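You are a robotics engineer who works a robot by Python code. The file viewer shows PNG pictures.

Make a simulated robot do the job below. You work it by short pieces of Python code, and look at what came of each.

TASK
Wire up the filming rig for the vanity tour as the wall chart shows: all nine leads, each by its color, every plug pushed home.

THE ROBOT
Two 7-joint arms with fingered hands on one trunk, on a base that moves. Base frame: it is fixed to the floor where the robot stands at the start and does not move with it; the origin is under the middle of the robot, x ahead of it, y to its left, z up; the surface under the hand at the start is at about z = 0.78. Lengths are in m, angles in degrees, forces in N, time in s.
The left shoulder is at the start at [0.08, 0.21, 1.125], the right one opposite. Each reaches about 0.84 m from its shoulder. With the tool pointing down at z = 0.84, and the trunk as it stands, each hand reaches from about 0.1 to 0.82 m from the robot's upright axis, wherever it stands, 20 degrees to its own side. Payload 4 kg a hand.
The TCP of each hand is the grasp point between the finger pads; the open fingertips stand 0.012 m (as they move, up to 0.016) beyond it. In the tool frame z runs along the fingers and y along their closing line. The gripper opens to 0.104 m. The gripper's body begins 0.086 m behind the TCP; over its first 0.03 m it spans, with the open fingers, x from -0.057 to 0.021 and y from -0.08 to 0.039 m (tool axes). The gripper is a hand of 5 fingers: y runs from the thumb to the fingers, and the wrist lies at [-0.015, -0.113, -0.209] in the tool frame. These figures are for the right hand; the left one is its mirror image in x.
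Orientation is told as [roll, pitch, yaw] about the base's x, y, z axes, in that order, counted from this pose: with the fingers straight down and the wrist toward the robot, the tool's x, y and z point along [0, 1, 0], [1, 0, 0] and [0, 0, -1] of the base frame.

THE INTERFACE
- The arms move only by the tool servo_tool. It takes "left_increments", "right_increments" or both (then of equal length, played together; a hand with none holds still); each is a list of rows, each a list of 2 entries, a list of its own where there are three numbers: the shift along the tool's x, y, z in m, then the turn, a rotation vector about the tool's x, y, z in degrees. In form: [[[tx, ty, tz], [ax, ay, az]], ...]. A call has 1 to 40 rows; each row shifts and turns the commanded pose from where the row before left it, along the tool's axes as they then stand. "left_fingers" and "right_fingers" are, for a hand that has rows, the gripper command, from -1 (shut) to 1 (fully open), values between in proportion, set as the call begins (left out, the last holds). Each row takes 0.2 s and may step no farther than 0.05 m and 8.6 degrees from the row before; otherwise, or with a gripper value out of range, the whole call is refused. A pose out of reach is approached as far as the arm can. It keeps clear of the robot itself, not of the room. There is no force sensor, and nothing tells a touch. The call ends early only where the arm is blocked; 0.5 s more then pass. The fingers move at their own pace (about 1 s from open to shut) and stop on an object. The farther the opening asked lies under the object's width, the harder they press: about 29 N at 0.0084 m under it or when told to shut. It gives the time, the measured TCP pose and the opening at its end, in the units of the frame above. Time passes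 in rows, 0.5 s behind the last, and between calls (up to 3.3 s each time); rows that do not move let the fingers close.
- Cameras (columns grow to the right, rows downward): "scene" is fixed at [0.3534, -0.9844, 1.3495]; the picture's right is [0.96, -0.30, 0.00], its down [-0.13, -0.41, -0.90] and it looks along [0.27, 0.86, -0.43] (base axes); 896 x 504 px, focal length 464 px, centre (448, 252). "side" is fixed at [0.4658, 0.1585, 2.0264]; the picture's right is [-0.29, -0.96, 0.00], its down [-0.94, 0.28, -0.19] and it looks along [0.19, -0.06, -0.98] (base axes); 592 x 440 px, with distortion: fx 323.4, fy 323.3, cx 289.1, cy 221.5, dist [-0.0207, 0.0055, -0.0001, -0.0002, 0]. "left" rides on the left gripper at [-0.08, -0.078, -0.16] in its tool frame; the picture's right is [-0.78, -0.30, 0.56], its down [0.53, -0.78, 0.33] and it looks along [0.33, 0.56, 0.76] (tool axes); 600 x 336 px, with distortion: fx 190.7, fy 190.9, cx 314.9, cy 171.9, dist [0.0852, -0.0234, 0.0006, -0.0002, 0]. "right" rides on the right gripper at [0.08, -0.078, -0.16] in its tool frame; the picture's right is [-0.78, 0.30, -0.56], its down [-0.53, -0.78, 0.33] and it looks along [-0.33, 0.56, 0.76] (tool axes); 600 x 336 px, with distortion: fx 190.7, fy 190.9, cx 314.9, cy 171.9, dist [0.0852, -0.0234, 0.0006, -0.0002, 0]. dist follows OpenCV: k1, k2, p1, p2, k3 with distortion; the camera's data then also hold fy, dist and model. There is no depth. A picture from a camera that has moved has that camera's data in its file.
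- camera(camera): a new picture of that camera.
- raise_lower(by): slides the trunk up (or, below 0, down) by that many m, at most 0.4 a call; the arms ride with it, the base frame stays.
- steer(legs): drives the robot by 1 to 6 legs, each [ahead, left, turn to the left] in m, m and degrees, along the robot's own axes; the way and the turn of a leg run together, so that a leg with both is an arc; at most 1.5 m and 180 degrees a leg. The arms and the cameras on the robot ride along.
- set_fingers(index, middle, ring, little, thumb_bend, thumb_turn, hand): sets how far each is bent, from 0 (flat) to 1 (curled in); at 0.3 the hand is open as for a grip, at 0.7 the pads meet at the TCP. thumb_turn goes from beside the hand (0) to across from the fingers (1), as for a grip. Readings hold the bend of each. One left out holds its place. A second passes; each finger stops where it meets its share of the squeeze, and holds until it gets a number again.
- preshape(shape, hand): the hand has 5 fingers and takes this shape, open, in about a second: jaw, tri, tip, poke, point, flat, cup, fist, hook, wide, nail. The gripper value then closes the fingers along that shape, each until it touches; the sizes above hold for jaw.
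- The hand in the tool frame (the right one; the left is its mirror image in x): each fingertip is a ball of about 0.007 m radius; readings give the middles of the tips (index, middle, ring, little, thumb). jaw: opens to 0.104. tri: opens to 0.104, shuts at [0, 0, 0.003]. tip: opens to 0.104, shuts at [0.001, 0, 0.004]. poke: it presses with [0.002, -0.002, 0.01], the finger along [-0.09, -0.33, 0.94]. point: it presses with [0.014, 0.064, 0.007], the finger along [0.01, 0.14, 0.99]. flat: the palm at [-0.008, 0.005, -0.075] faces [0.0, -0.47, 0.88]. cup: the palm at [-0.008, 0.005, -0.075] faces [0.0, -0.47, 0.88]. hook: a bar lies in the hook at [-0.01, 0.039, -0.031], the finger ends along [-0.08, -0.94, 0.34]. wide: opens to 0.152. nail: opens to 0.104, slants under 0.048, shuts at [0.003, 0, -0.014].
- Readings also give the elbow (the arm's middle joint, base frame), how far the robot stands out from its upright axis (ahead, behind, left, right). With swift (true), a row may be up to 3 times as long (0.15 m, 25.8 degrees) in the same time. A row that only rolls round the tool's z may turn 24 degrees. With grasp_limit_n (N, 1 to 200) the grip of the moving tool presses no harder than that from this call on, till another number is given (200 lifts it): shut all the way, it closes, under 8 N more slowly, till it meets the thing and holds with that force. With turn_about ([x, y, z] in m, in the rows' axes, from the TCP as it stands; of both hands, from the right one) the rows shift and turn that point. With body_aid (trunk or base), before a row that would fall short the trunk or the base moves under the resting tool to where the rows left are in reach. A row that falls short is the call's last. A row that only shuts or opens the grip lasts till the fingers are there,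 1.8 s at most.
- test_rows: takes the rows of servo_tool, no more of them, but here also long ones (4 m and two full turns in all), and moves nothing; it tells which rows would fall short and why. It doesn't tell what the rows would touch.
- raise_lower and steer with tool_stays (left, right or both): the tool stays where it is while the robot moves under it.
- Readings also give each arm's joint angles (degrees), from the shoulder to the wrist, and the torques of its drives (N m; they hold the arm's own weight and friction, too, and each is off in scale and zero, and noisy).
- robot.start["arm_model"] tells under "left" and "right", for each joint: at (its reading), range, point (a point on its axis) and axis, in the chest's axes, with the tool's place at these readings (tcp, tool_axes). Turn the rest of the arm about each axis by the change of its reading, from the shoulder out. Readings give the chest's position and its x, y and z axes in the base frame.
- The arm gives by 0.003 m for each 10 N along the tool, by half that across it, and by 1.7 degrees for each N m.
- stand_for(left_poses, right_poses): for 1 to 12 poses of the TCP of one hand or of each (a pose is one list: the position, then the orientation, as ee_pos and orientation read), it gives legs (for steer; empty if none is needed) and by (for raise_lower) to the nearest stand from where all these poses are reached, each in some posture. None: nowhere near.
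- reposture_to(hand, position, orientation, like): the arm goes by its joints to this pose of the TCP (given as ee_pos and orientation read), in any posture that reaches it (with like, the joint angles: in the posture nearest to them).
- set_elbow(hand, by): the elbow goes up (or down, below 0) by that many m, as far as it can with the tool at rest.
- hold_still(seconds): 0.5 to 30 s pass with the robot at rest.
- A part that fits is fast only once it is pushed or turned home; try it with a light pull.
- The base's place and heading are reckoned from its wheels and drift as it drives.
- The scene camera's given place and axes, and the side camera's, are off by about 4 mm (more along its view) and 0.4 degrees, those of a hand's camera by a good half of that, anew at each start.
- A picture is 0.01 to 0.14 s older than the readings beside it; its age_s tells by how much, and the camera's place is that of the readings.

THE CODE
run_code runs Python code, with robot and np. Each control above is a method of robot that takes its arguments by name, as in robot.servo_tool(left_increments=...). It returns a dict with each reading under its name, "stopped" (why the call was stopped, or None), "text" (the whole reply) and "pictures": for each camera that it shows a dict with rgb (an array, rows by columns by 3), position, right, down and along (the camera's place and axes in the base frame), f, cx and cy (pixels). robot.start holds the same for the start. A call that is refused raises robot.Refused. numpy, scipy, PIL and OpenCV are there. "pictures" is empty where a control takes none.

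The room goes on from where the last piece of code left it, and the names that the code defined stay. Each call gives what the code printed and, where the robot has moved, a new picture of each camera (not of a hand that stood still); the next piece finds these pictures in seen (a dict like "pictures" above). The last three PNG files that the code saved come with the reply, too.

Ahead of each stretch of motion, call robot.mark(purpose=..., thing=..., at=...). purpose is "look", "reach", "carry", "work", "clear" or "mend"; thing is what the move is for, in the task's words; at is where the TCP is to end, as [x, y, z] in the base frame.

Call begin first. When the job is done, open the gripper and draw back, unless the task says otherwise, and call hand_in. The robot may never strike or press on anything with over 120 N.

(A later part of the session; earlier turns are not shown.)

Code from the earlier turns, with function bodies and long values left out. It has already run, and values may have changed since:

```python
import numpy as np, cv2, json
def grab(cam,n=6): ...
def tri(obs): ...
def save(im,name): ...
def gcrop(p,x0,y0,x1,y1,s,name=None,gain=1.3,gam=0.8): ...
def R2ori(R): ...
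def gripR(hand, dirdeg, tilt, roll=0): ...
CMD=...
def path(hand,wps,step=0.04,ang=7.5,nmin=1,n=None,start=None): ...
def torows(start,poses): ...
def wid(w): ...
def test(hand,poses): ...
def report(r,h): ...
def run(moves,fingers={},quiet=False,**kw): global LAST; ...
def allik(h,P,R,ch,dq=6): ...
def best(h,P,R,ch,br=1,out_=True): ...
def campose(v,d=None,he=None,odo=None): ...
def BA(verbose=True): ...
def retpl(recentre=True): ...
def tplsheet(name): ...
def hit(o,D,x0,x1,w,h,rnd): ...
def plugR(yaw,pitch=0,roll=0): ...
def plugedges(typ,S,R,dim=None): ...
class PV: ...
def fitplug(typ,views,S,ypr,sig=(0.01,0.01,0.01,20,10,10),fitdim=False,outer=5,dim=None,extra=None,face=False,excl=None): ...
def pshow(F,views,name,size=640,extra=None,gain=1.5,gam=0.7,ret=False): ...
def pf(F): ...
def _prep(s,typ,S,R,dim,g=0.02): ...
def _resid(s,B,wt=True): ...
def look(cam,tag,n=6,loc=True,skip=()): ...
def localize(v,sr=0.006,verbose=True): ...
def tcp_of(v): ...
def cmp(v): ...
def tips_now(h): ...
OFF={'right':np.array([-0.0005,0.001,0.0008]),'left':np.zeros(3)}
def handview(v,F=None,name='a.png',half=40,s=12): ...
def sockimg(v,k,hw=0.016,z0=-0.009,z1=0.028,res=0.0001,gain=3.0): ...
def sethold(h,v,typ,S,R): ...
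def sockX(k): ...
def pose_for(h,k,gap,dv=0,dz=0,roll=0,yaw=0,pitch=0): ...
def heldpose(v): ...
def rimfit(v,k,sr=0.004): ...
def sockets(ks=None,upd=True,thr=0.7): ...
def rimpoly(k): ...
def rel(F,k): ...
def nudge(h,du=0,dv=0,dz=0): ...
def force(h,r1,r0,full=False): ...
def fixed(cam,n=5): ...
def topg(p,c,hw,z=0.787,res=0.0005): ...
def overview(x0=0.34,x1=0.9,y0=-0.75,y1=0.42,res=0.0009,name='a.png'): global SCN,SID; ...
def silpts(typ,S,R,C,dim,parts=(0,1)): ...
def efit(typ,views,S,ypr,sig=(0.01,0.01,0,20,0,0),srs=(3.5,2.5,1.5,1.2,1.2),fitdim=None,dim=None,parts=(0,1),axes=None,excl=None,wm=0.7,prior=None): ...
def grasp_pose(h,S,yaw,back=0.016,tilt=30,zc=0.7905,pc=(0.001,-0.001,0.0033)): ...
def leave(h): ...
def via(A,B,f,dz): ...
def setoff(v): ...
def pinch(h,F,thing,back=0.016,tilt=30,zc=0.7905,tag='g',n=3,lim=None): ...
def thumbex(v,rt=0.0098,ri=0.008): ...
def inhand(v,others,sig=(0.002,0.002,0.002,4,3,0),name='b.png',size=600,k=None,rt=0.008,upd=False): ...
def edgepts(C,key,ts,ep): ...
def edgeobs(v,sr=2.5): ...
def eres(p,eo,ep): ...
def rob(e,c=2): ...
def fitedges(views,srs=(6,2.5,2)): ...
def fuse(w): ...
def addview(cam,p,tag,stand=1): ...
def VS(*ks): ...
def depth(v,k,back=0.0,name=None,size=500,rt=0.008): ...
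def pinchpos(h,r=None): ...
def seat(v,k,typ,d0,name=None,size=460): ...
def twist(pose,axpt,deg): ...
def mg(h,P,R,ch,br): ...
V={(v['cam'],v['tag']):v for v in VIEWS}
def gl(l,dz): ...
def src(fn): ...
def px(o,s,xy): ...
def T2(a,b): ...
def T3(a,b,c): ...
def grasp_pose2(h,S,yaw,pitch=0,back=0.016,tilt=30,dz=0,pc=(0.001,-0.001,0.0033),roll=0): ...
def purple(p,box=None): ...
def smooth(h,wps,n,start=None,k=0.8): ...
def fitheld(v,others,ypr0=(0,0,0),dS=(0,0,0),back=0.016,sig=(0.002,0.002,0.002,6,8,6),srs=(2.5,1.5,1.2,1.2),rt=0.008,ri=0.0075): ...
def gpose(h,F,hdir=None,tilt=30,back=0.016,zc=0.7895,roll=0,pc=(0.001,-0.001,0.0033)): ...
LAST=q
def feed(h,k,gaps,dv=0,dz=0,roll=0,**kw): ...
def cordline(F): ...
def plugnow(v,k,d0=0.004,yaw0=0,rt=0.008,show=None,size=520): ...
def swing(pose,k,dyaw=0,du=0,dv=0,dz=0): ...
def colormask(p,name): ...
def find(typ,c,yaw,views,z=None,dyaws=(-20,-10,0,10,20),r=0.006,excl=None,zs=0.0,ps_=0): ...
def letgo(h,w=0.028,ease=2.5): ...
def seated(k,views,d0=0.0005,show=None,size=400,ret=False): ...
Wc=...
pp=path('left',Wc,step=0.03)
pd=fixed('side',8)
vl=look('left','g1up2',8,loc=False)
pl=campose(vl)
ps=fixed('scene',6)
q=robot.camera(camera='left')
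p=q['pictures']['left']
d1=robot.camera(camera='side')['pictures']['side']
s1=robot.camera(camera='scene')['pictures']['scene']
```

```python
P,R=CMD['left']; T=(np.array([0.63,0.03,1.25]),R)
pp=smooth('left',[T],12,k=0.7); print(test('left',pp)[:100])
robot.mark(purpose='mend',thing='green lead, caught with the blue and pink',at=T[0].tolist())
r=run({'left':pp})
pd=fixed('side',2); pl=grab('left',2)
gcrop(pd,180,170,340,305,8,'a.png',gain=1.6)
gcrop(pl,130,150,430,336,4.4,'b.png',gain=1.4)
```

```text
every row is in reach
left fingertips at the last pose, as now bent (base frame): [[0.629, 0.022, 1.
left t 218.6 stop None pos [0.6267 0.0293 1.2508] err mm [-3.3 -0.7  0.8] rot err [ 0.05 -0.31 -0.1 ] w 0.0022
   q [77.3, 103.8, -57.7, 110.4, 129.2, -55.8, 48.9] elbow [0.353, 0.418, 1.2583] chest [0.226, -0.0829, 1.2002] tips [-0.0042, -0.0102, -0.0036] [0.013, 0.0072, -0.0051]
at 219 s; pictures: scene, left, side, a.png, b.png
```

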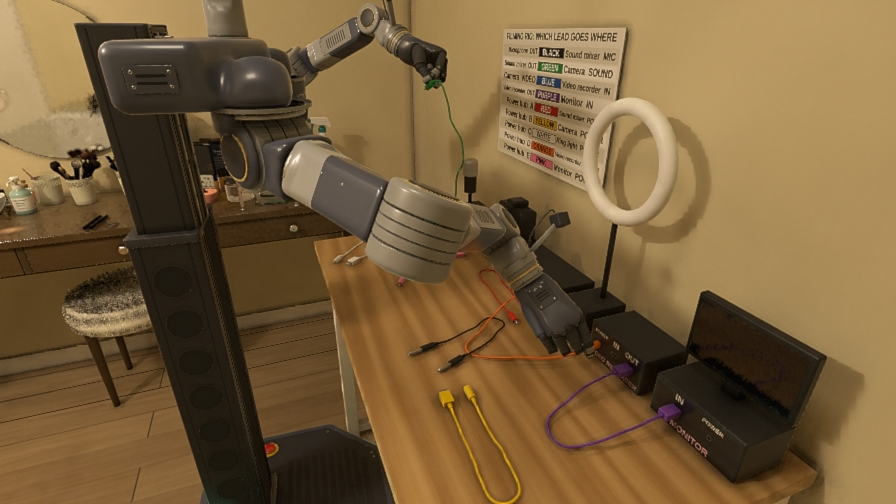

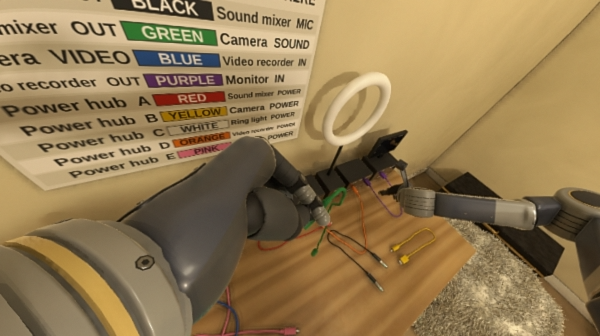

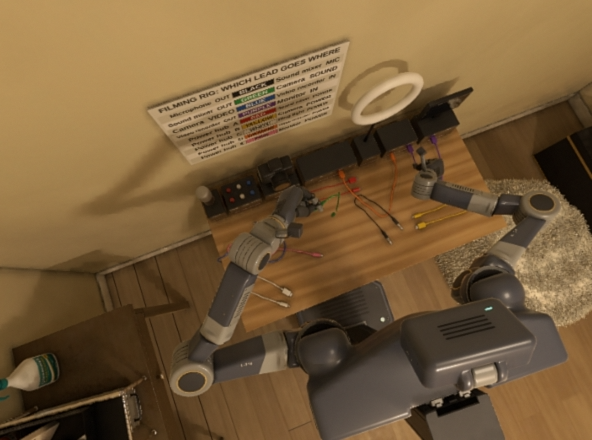

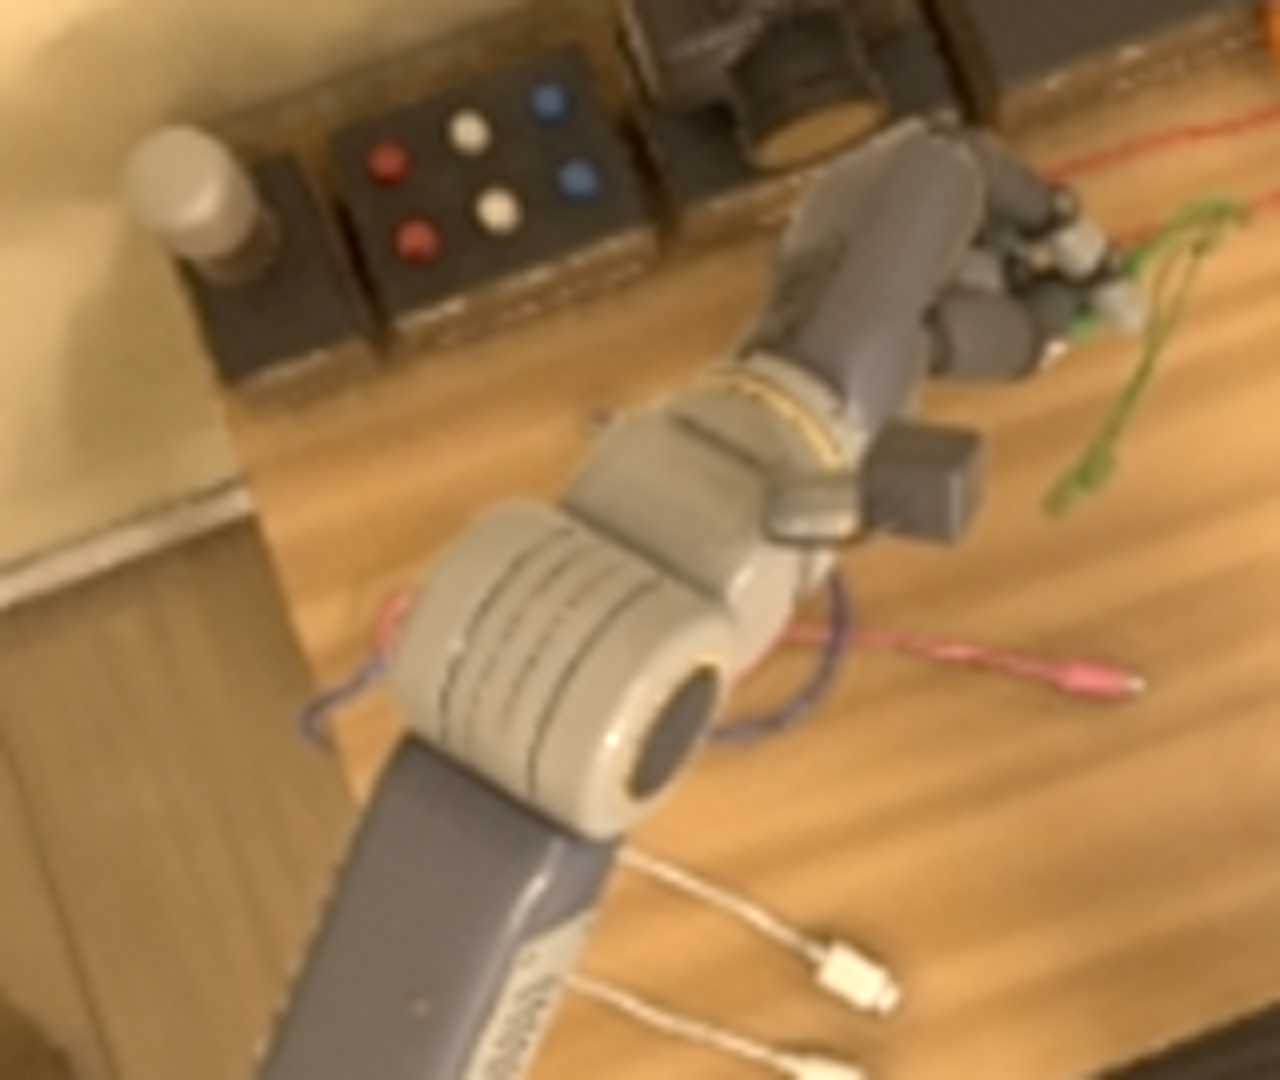

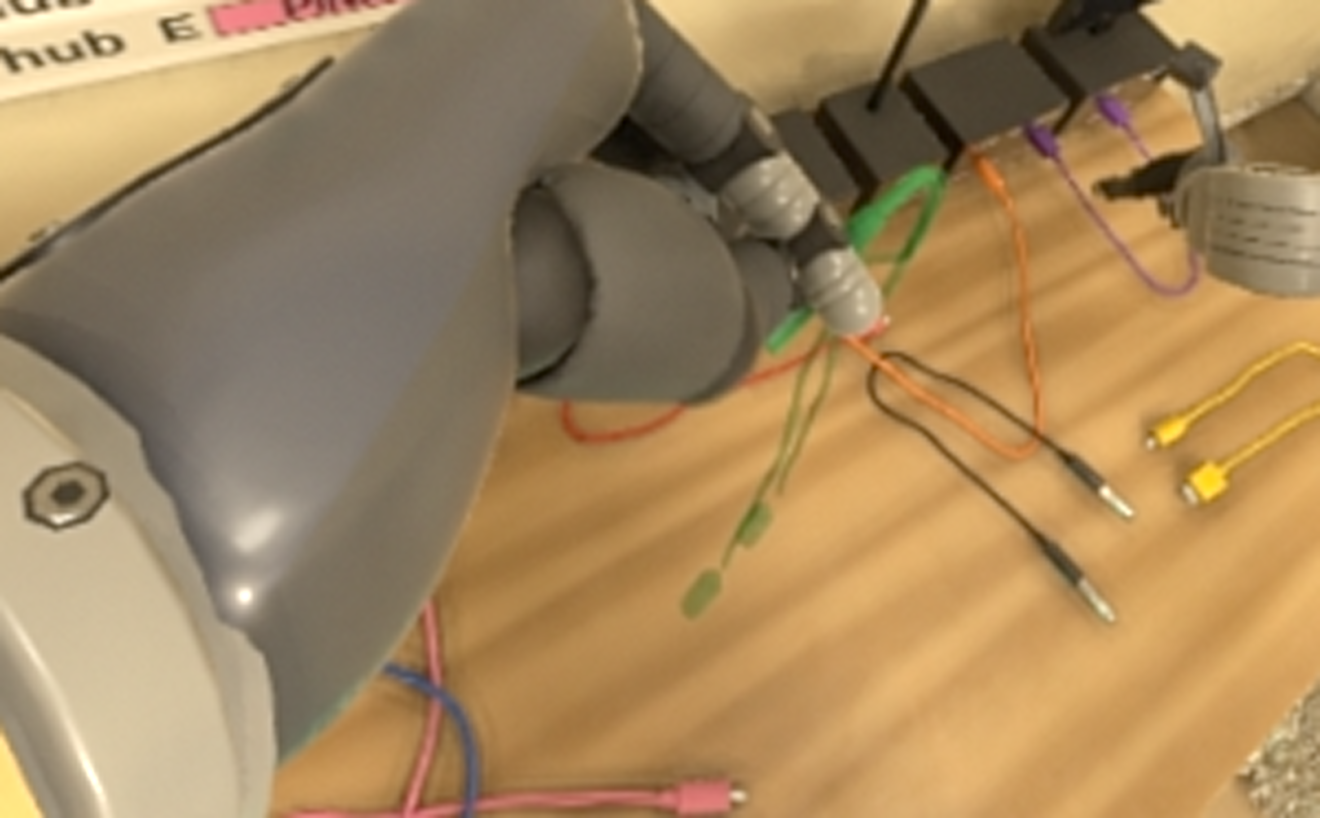

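```python
for dend in (-10,-30,-50,-75):
    W=[(np.array([0.66,0.0,1.17]),gripR('left',-100+(dend+100)*0.1,46)),(np.array([0.66,-0.07,1.02]),gripR('left',-100+(dend+100)*0.45,36)),(np.array([0.63,-0.10,0.88]),gripR('left',-100+(dend+100)*0.85,25)),(np.array([0.62,-0.09,0.803]),gripR('left',dend,20))]
    pp=path('left',W,step=0.035); t=test('left',pp); print(dend,len(pp),t[:120])
    if t.startswith('every'): break
robot.mark(purpose='mend',thing='green lead',at=W[-1][0].tolist())
r=run({'left':pp})
pd=fixed('side',2); pl=grab('left',2)
gcrop(pd,180,170,380,305,6.5,'a.png',gain=1.6)
gcrop(pl,200,120,430,300,5.5,'b.png',gain=1.4)
```

```text
-10 16 every row is in reach
left fingertips at the last pose, as now bent (base frame): [[0.619, -0.106, 0.811], [0.591, -0.08
left t 228.0 stop None pos [ 0.6208 -0.0904  0.8023] err mm [ 0.8 -0.4 -0.7] rot err [ 0.1  -0.02  0.1 ] w 0.0
   q [-48.7, 21.5, -9.8, 80.5, -38.0, -114.7, 131.9] elbow [0.3664, 0.059, 0.9127] chest [0.2238, -0.0843, 1.2006] tips [-0.0045, -0.0063, 0.0] [0.0065, 0.0029, -0.0005]
at 228 s; pictures: scene, left, side, a.png, b.png
```

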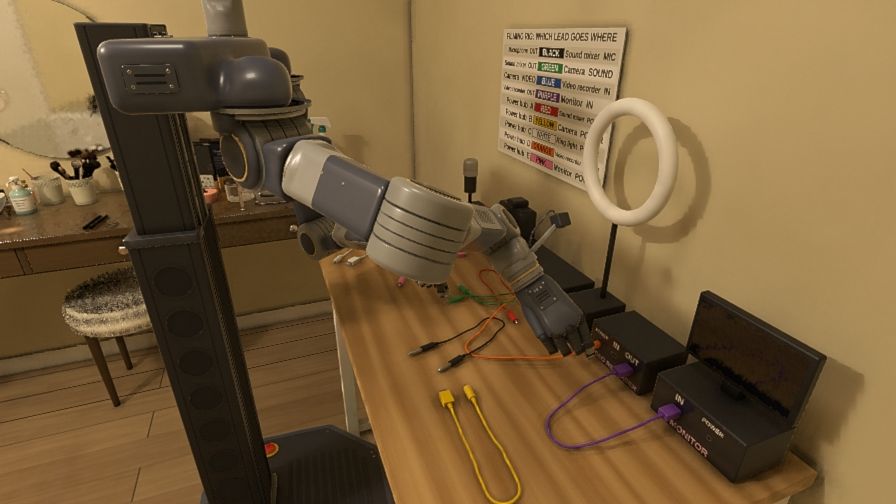

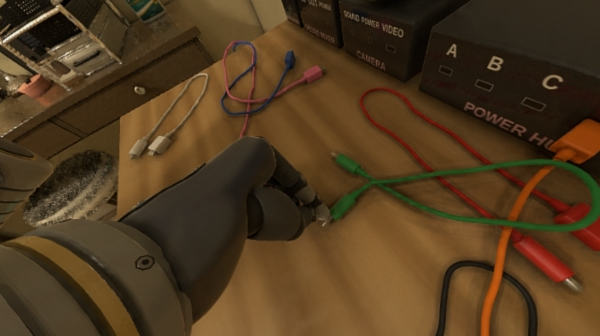

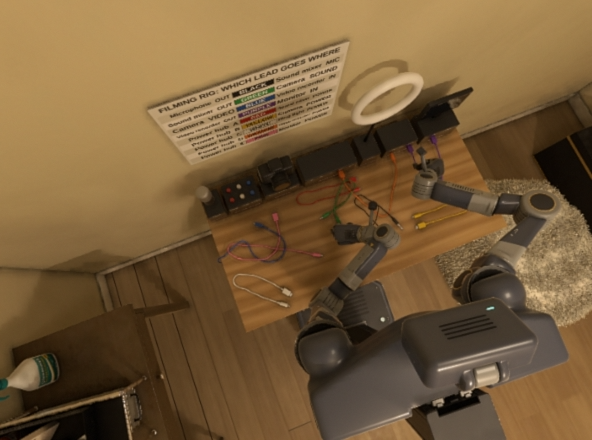

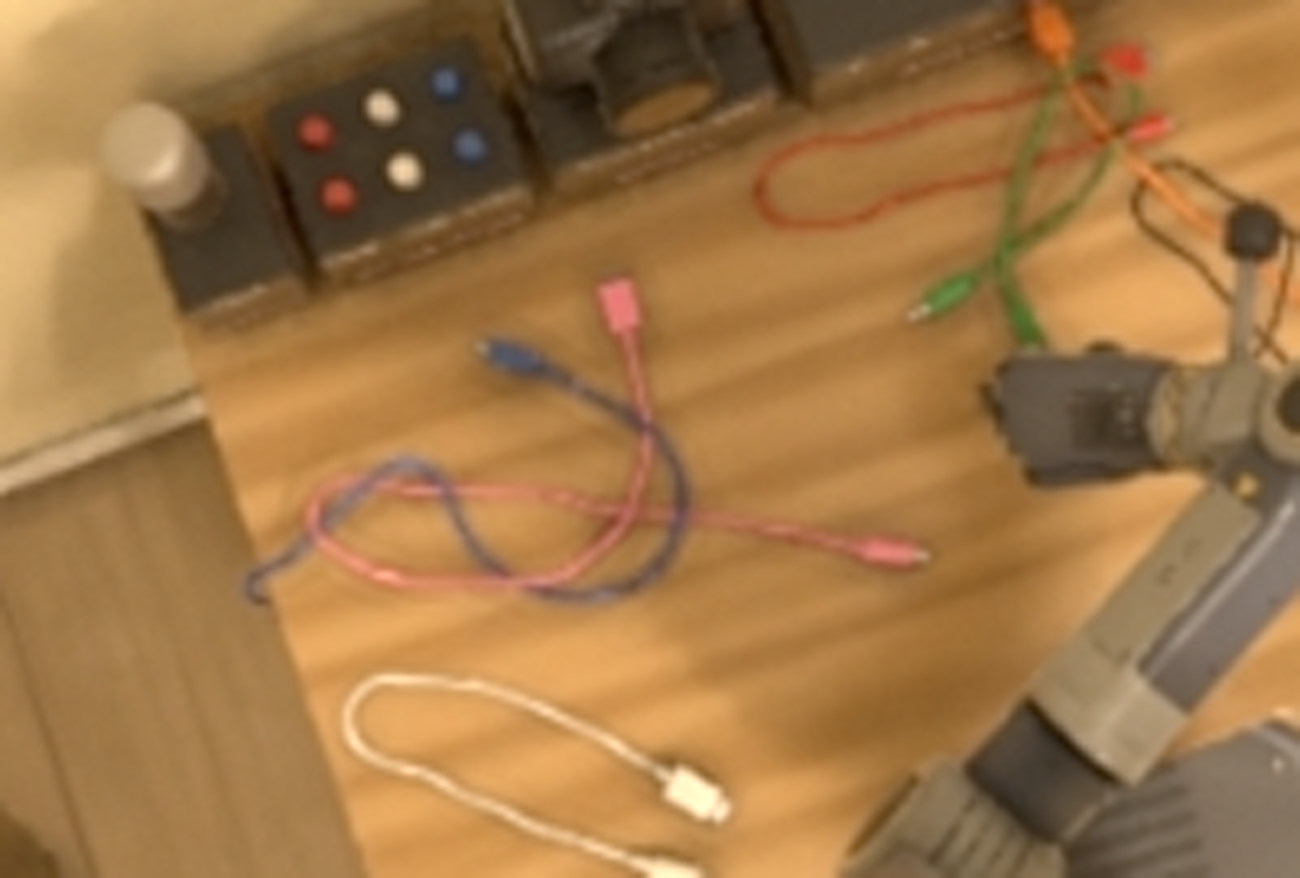

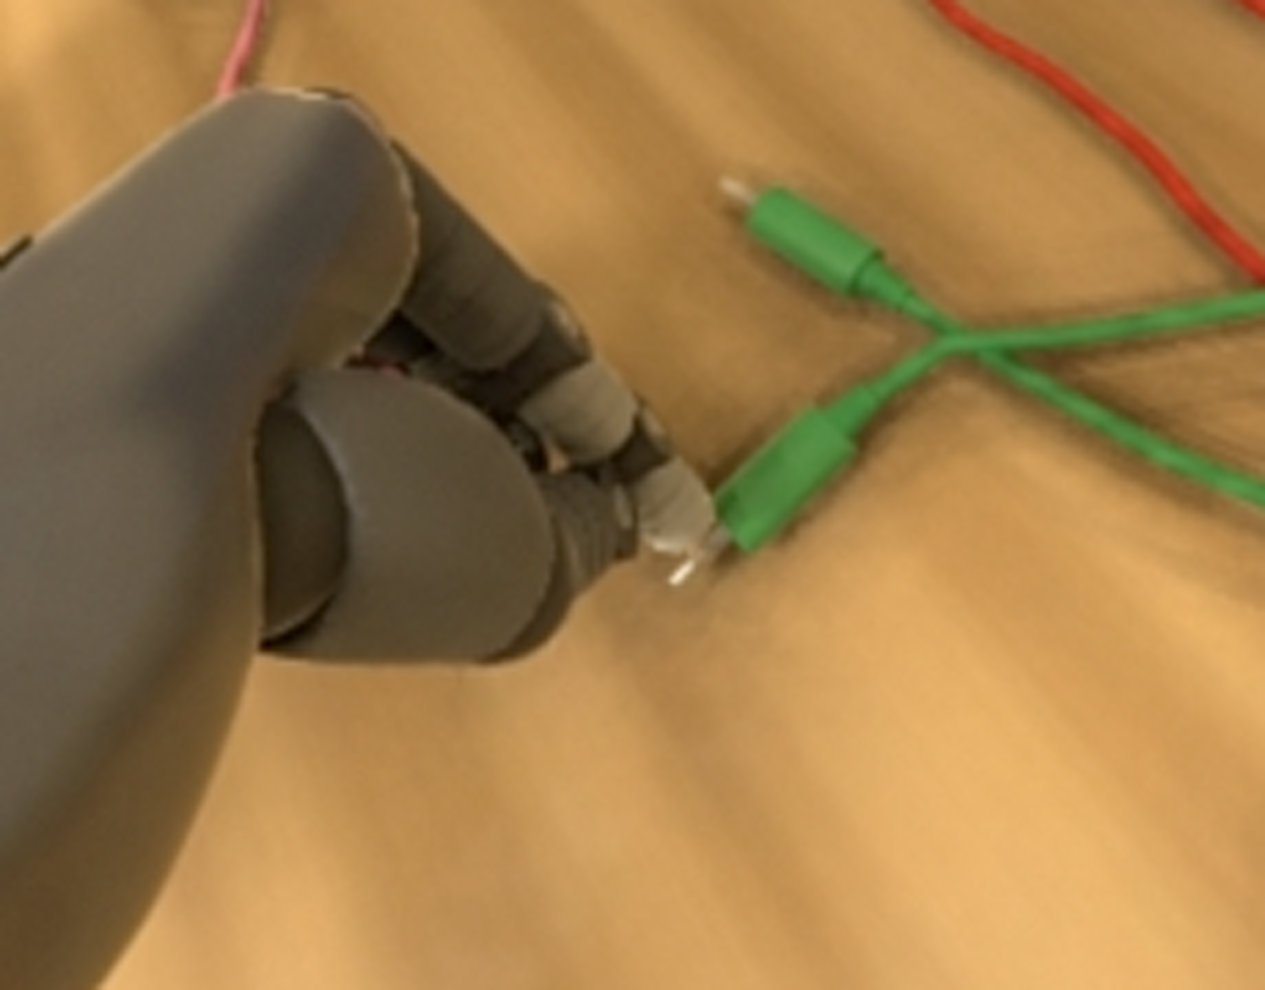

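```python
V['lmid']=vl=look('left','mid',10); cmp(vl); pl=campose(vl); pd=fixed('side',10)
gcrop(pl,195,25,345,145,9,'a.png',gain=1.7)
gcrop(pd,205,200,335,285,10,'b.png',gain=1.6)
gcrop(pl,270,0,600,170,4,'c.png',gain=2.2)
```

```text
loc left mid ['camSND', 'camPOW', 'B', 'nMic'] rms 0.13 d [-0.6 -0.4 -0.2] [ 0.09  0.01 -0.05] sd [0.5  0.23 0.44]
vision-cmd [ 0.9 -0.8 -2. ] [0.22 0.08 0.07] read-cmd [ 0.8 -0.4 -0.7] cam-cmd [ 1.4 -0.6 -1.9] fk-cmd [-1.2 -1.8  0.5]
at 228 s; pictures: a.png, b.png, c.png
```

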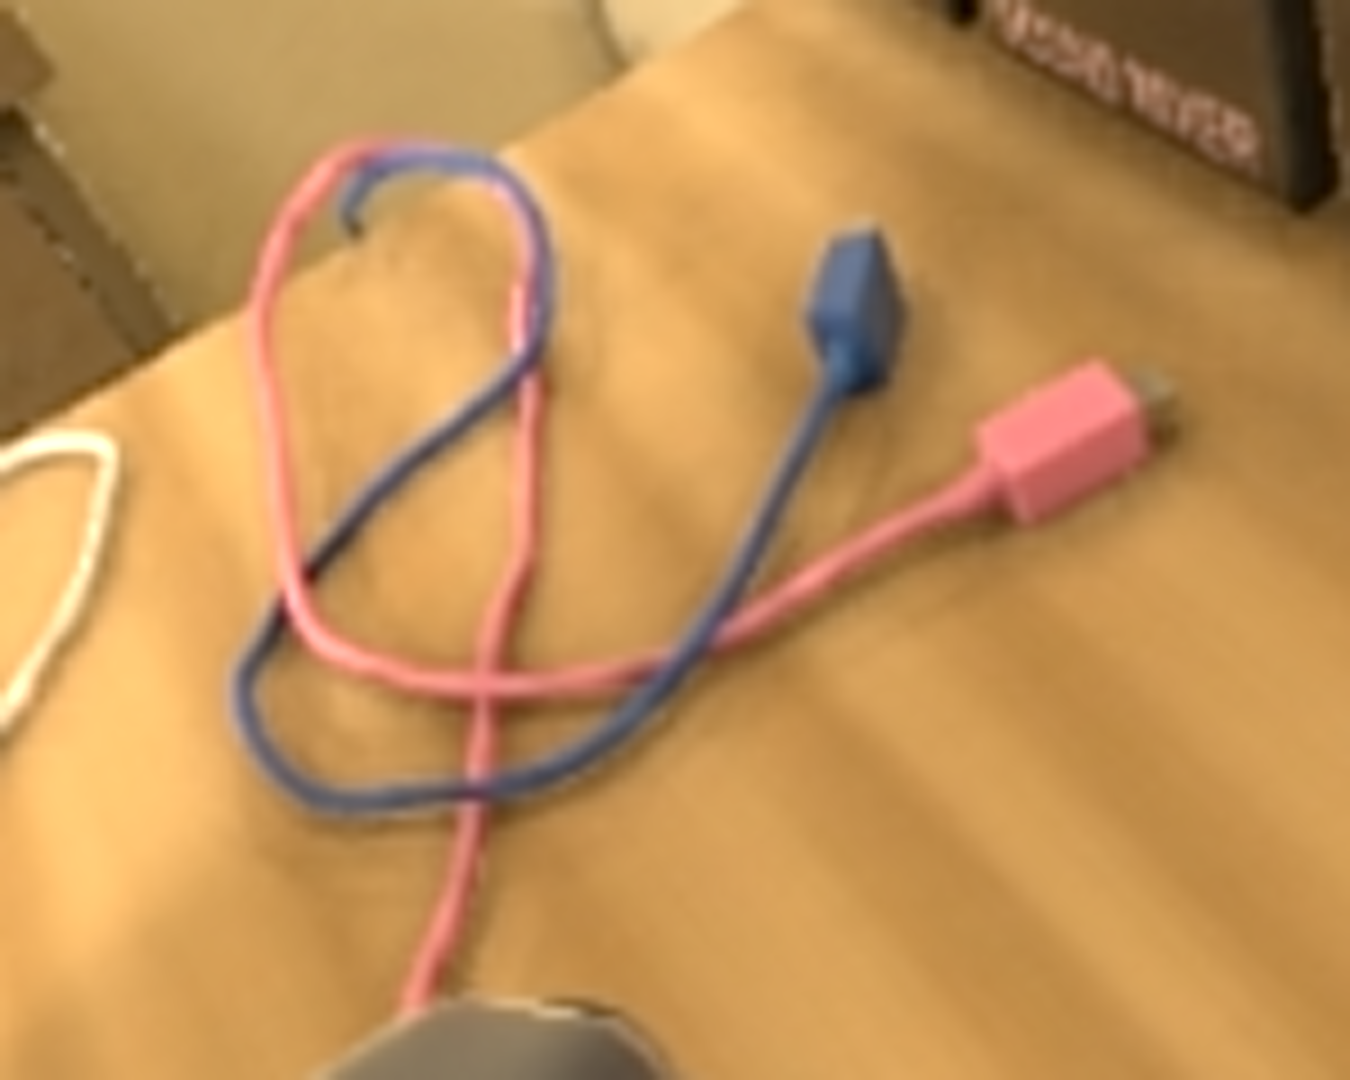

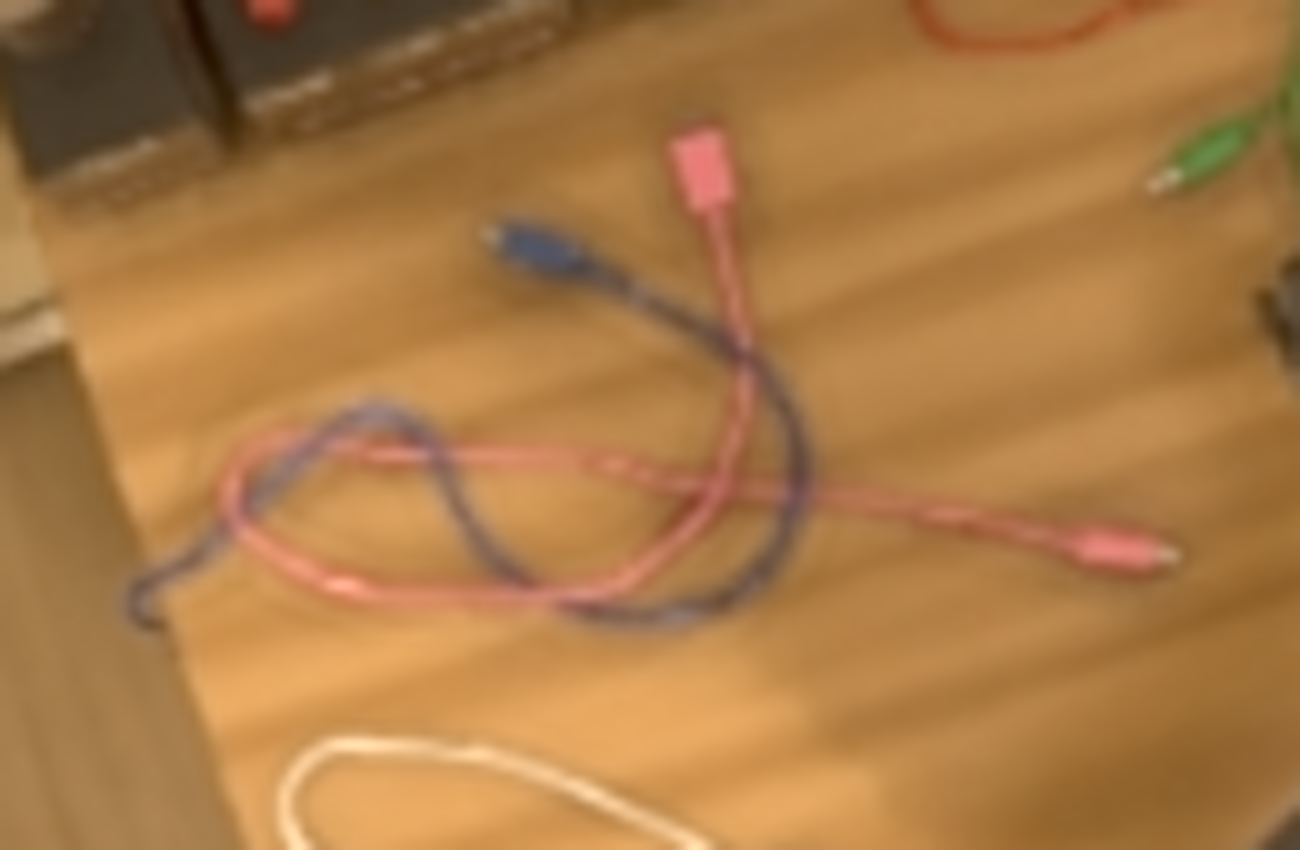

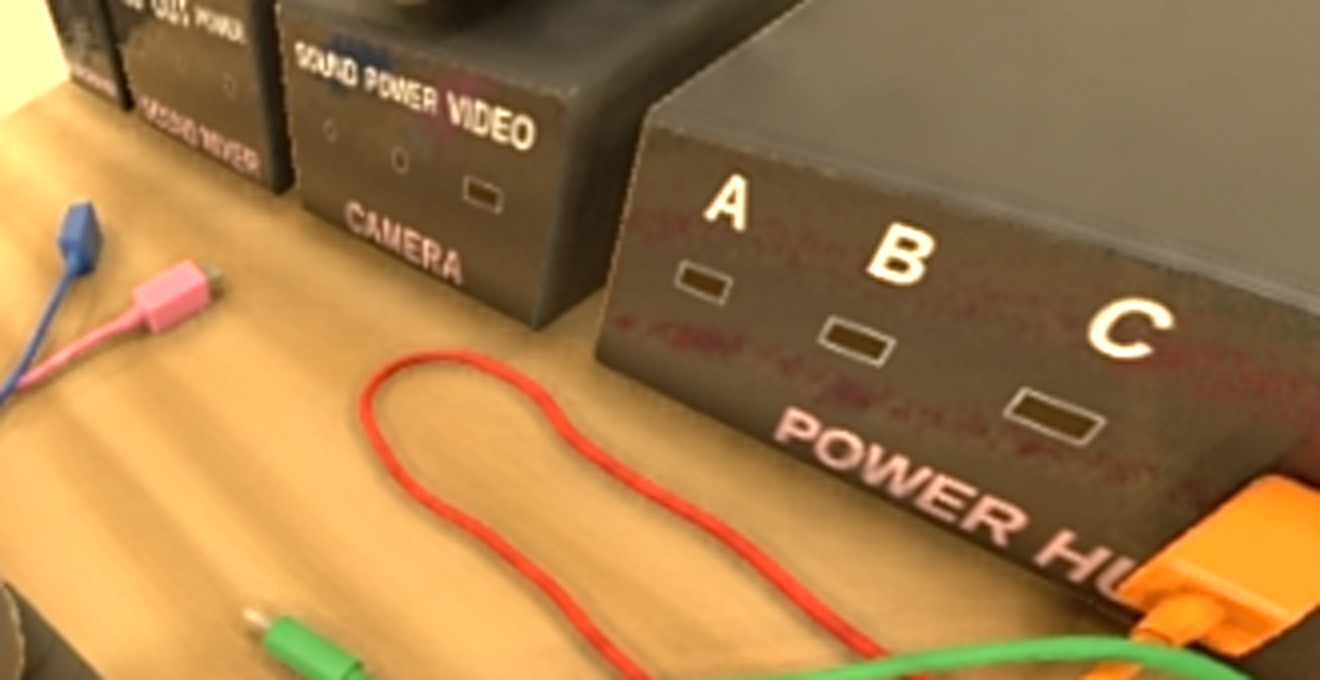

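```python
ol=((195,25),9); od_=((205,200),10)
a,e=tri([(pl,px(*ol,(865,240))),(pd,px(*od_,(505,238)))]); b,e2=tri([(pl,px(*ol,(848,345))),(pd,px(*od_,(575,258)))]); print(a,e,b,e2)
d=a-b; yaw=np.degrees(np.arctan2(d[1],d[0])); vs=[('l',pl),('d',pd)]
res=[efit('hdmi',vs,np.r_[a[:2],0.791],[yaw,0,r_],sig=(0.005,0.005,0.002,10,8,15),srs=(2.5,1.5,1.2)) for r_ in (60,75,90,105,120)]
for F in res: pf(F)
Fb=min(res,key=lambda f:f['sc']); pshow(Fb,vs,'a.png',480)
ch=np.array(r['chest position'])
print([(d_,t,mg('right',(0.725,0.19,0.795),gripR('right',d_,t),ch,1)) for d_ in (45,60) for t in (5,15,30)])
for P,d_ in [((0.62,0.08,0.85),10),((0.52,-0.05,0.85),-40),((0.47,-0.25,0.85),-80),((0.465,-0.45,0.85),-90),((0.47,-0.6,0.8),-90)]:
    print(P,d_,[(t,mg('right',P,gripR('right',d_,t),ch,1)) for t in (5,20)],[(ro,mg('right',P,gripR('right',d_,10,ro),ch,1)) for ro in (-40,40)])
print(gripR('right',0,0,30)@np.array([0,0,-1.]))
```

```text
[0.7242 0.2156 0.7955] [array([-0.7,  0.5]), array([-0.1, -0.4])] [0.7086 0.1921 0.7914] [array([-0.3,  0.2]), array([-0. , -0.2])]
hdmi S [0.7248 0.216  0.7891] ypr [53.9 -1.4 75.7] dim [28.  19.1 11.   9.  14.1  4. ] sd [0.45 1.21 0.68] [1.5 1.8 3.2] 0.29
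hdmi S [0.7247 0.2153 0.7891] ypr [53.1 -2.1 81. ] dim [28.  19.1 11.   9.  14.1  4. ] sd [0.52 1.3  0.71] [1.7 1.8 3.1] 0.31
hdmi S [0.7247 0.2156 0.789 ] ypr [52.3 -1.  90.4] dim [28.  19.1 11.   9.  14.1  4. ] sd [0.46 1.05 0.67] [1.5 2.1 2.5] 0.21
hdmi S [0.7246 0.2155 0.789 ] ypr [52.3 -1.1 91.1] dim [28.  19.1 11.   9.  14.1  4. ] sd [0.46 1.02 0.65] [1.5 2.  2.5] 0.21
hdmi S [0.7246 0.2154 0.7889] ypr [51.8 -1.3 92.9] dim [28.  19.1 11.   9.  14.1  4. ] sd [0.46 1.   0.64] [1.5 2.  2.5] 0.23
[(45, 5, '--'), (45, 15, '--'), (45, 30, '7[9, -97, 63, -35]'), (60, 5, '--'), (60, 15, '--'), (60, 30, '30[33, -134, 59, -35]')]
(0.62, 0.08, 0.85) 10 [(5, '15[31, -80, 100, -21]'), (20, '18[44, -90, 96, -2]')] [(-40, '--'), (40, '42[78, -106, 72, -2]')]
(0.52, -0.05, 0.85) -40 [(5, '21[71, -61, 93, 37]'), (20, '18[68, -62, 96, 48]')] [(-40, '--'), (40, '33[110, -110, 76, 76]')]
(0.47, -0.25, 0.85) -80 [(5, '27[107, -71, 83, 62]'), (20, '24[103, -73, 91, 77]')] [(-40, '6[67, -36, 109, 36]'), (40, '11[136, -125, 74, 114]')]
(0.465, -0.45, 0.85) -90 [(5, '21[105, -79, 88, 32]'), (20, '20[107, -87, 95, 52]')] [(-40, '1[67, -56, 114, 19]'), (40, '9[134, -129, 55, 60]')]
(0.47, -0.6, 0.8) -90 [(5, '21[79, -92, 91, 4]'), (20, '20[85, -105, 95, 22]')] [(-40, '-2[35, -80, 117, -11]'), (40, '4[106, -110, 41, 19]')]
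[ 0.    -0.5    0.866]
at 228 s; pictures: a.png
```

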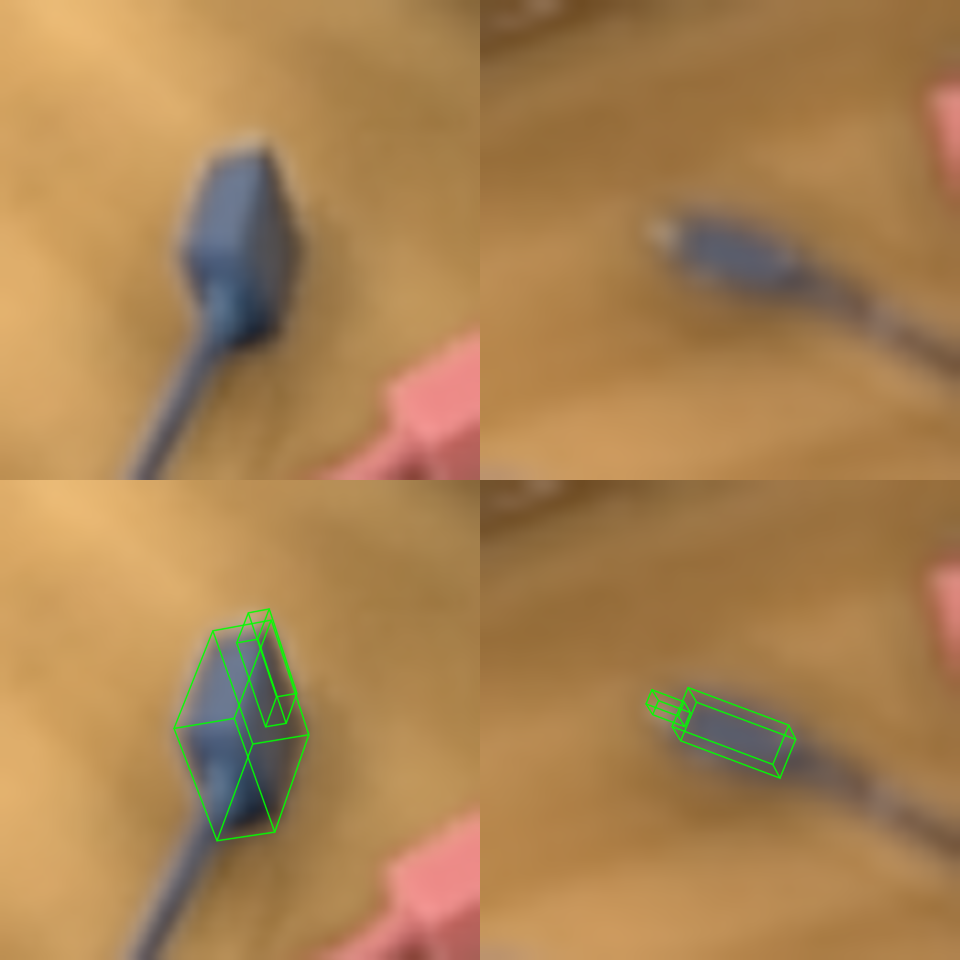

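```python
Fb['S'][2]=0.7906; Fb['R']=plugR(52.3,0,90); Fb['ypr']=np.array([52.3,0,90.])
OFF['right']=np.array([-0.0015,0.0,0.0])
G=gpose('right',Fb,56,30,0.014,0.792,roll=5); Hv=(G[0]+[0,0,0.03],G[1])
PL=[(np.array([0.615,-0.07,0.86]),gripR('left',-22,20)),(np.array([0.60,0.10,1.0]),gripR('left',-65,18)),(np.array([0.58,0.33,1.12]),gripR('left',-110,15))]
pl_=path('left',PL,step=0.045,ang=8)
PR=[(np.array([0.70,-0.25,0.92]),gripR('right',15,32)),(np.array([0.68,0.05,0.89]),gripR('right',45,33,5)),Hv]
pr_=path('right',PR,step=0.045,ang=8); pr_=[tuple(CMD['right'])]*3+pr_
print(len(pl_),len(pr_)); N=len(pr_)
t=robot.test_rows(left_increments=torows(CMD['left'],pl_+[pl_[-1]]*(N+1-len(pl_))),right_increments=torows(CMD['right'],pr_+[G]))['text']; print(t[:400])
if t.startswith('every'):
    robot.mark(purpose='mend',thing='blue lead, hanging over the edge',at=G[0].tolist())
    r=run({'left':pl_,'right':pr_},{'left':wid(0.06),'right':wid(0.036)})
    V['rb1h']=v=look('right','b1h',6); cmp(v); setoff(v); V['lwait']=vl=look('left','wait',6); pd=fixed('side',4)
    vs=[('right',campose(v))]
    F=efit('hdmi',vs,Fb['S'],Fb['ypr'],sig=(0.004,0.004,0,8,0,3),excl={'right':thumbex(v,0.009)}); pf(F)
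    handview(v,F,'a.png',half=40,s=9); gcrop(campose(vl),250,60,600,336,3.6,'b.png')
```

```text
14 20
left hand would fall short: row 13, 14 (row 13: the arm would meet the robot's body; short by 0.019 m and 3.0 degrees; another posture of the arm reaches the last pose; with body_aid the robot looks for a place from which the rows are in reach)
left fingertips at the last pose, as now bent (base frame): [[0.571, 0.328, 1.121], [0.582, 0.35, 1.164], [0.585, 0.368, 1.168], [0.588, 0.38, 1.171], [0.5
at 228 s; pictures: scene, side
```

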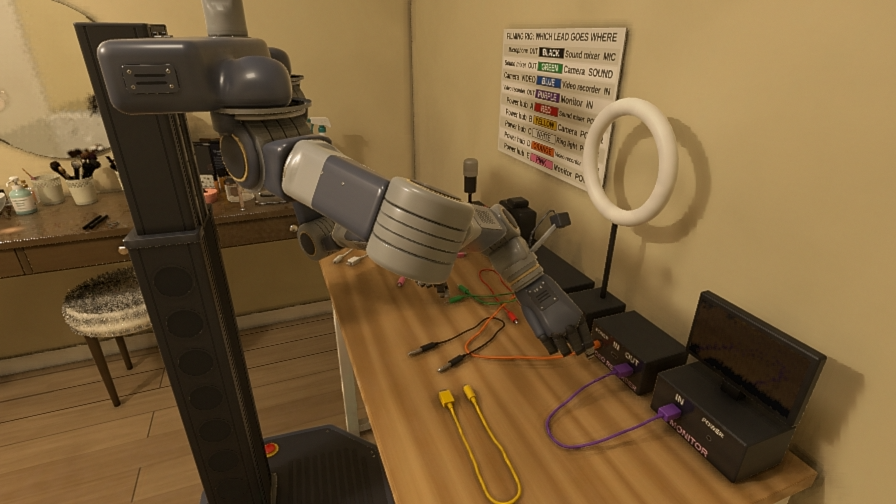

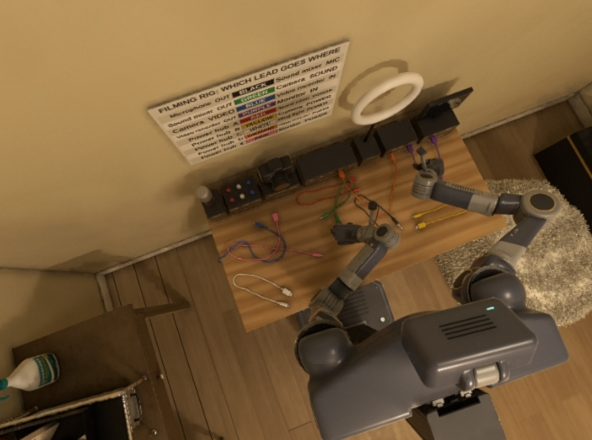

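```python
def fam(h,P,R,br,dq=18):
    for q,el,m in sorted([x for x in allik(h,P,R,ch,dq) if x[0][5]*br>=0],key=lambda x:x[0][0]): print(np.round(q).astype(int),np.round(el,2),int(m))
fam('left',*CMD['left'],-1); print()
fam('left',np.array([0.62,0.0,0.92]),gripR('left',-50,18),-1); print()
fam('left',np.array([0.58,0.33,1.12]),gripR('left',-110,15),-1)
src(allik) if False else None
```

```text
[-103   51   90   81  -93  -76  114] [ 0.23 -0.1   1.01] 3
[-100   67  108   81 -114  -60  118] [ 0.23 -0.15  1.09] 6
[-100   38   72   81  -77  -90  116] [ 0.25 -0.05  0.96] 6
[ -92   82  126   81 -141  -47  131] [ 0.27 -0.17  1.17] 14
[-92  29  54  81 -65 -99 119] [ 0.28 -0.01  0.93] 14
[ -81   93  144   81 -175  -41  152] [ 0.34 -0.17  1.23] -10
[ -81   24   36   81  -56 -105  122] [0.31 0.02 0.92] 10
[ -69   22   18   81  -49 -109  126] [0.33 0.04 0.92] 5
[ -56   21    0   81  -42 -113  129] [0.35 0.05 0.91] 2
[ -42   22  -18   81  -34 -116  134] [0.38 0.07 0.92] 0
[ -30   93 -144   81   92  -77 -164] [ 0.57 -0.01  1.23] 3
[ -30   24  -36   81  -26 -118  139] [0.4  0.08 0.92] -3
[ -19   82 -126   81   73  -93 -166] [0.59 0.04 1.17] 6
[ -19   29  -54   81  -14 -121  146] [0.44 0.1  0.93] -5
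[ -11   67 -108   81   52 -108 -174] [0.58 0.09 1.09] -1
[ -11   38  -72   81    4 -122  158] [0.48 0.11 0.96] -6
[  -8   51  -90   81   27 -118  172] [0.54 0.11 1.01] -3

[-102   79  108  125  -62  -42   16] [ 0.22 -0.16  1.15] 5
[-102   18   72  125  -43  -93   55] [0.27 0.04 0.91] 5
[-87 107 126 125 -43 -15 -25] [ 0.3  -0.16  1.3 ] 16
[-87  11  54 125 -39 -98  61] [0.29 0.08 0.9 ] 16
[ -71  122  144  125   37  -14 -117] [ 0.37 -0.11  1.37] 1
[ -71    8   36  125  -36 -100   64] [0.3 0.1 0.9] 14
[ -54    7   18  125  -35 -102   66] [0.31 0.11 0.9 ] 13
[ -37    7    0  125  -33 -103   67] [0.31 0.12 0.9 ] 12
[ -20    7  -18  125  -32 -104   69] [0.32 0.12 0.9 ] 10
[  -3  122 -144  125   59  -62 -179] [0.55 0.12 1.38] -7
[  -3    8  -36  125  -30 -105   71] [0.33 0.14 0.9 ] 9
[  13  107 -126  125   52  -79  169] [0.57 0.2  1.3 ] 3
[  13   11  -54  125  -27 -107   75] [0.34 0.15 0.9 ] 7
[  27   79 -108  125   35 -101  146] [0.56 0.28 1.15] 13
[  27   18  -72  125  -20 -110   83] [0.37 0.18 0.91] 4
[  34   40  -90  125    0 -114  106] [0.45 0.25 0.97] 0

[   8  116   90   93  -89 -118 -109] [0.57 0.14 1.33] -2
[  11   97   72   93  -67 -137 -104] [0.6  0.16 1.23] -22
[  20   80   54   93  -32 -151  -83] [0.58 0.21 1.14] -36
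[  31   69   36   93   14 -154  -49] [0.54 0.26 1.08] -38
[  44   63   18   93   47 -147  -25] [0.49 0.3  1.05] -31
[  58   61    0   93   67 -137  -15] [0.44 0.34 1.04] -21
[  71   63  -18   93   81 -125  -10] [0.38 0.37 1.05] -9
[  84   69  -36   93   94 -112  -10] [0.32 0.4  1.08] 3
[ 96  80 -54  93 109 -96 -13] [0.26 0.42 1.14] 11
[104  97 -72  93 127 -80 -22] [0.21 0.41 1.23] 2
at 228 s; pictures: none, as the robot has not moved
```

```python
def repost(h,P,R,like):
    global LAST
    r=robot.reposture_to(hand=h,position=[float(x) for x in P],orientation=[float(x) for x in R2ori(R)],like=[float(x) for x in like])
    CMD[h]=[np.array(P,float),np.array(R)]; LAST=r; report(r,h); return r
Wt=(np.array([0.60,0.33,1.10]),gripR('left',-120,20)); b=best('left',*Wt,ch,-1); print(np.round(b[0]),b[2])
robot.mark(purpose='clear',thing='green lead',at=Wt[0].tolist())
r=run({'left':path('left',[(np.array([0.615,-0.08,0.85]),gripR('left',-20,20)),(np.array([0.61,-0.03,0.93]),gripR('left',-45,20))])},{'left':wid(0.05)})
r=repost('left',*Wt,b[0])
```

```text
[ 90.  81. -60.  83. 114. -98. -24.] 17.065286152510453
left t 229.7 stop None pos [ 0.6094 -0.0297  0.9305] err mm [-0.6  0.3  0.5] rot err [ 0.07 -0.21  0.2 ] w 0.0498
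   q [-42.7, 10.9, -4.7, 122.4, -39.9, -109.8, 77.6] elbow [0.3303, 0.1037, 0.9017] chest [0.2248, -0.0835, 1.1994] tips [-0.0009, 0.0321, 0.0045] [0.0001, -0.0331, 0.0027]
left t 235.0 stop None pos [0.5997 0.3293 1.0988] err mm [-0.3 -0.7 -1.2] rot err [ 0.31 -0.06 -0.1 ] w 0.0495
   q [89.0, 79.6, -56.7, 83.7, 111.8, -99.7, -22.4] elbow [0.2907, 0.4188, 1.1336] chest [0.2239, -0.0817, 1.1987] tips [-0.0009, 0.0321, 0.0045] [0.0001, -0.0331, 0.0027]
at 235 s; pictures: scene, left, side
```

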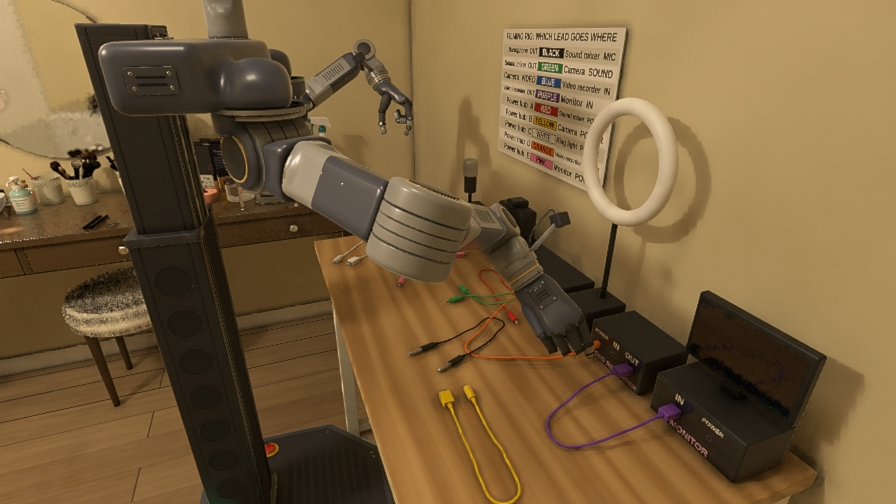

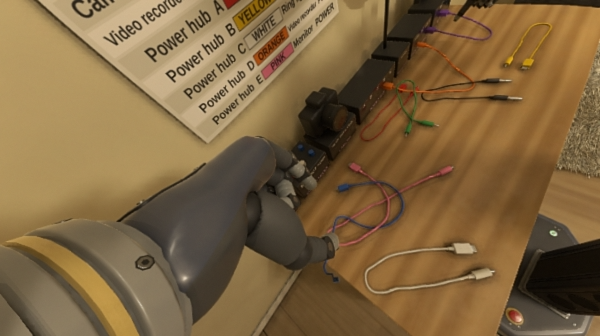

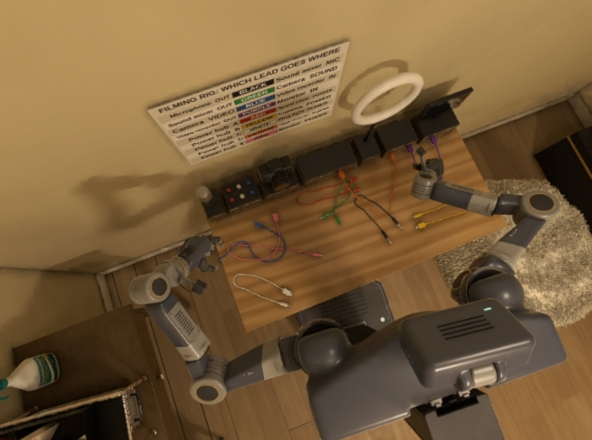

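```python
pr_=path('right',PR,step=0.045,ang=8); t=test('right',pr_+[G]); print(len(pr_),t[:200])
if t.startswith('every'):
    robot.mark(purpose='mend',thing='blue lead, hanging over the edge',at=G[0].tolist())
    r=run({'right':pr_},{'right':wid(0.036)})
    V['rb1h']=v=look('right','b1h',6); cmp(v); setoff(v)
    vs=[('right',campose(v))]
    F=efit('hdmi',vs,Fb['S'],Fb['ypr'],sig=(0.004,0.004,0,8,0,3),excl={'right':thumbex(v,0.009)}); pf(F)
    handview(v,F,'a.png',half=40,s=9); gcrop(campose(v),0,0,600,336,2.2,'b.png',gain=1.7)
```

```text
17 every row is in reach
right fingertips at the last pose, as now bent (base frame): [[0.735, 0.192, 0.788], [0.698, 0.176, 0.831], [0.685, 0.164, 0.829], [0.677, 0.154, 0.83], [0.698, 0.216, 0.793]]
right t 239.5 stop None pos [0.7155 0.2022 0.8232] err mm [-1.7  0.4 -1.1] rot err [-0.3   0.08 -0.07] w 0.0359
   q [-40.6, 74.7, -107.0, 37.1, -132.0, 64.9, -36.0] elbow [0.5349, -0.1175, 1.1244] chest [0.224, -0.0798, 1.1985] tips [-0.0003, 0.0252, 0.0038] [0.0, -0.0269, 0.0033]
loc right b1h ['mic', 'mixMIC', 'mixOUT', 'mixPOW', 'camSND', 'camPOW', 'camVID', 'A', 'B', 'nMic', 'nMix2'] rms 0.18 d [ 1.4 -1.2  0.8] [-0.03  0.01 -0.02] sd [0.28 0.2  0.23]
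vision-cmd [-0.3 -0.2 -0.4] [-0.27  0.09 -0.13] read-cmd [-1.7  0.4 -1.1] cam-cmd [-1.7  1.2 -1.2] fk-cmd [-2.7 -0.6  1.5]
hdmi S [0.7245 0.2161 0.7906] ypr [54.1  0.  92.8] dim [28.  19.1 11.   9.  14.1  4. ] sd [0.27 0.22 0.  ] [0.9 0.  1.9] 0.2
at 239 s; pictures: scene, right, side, a.png, b.png
```

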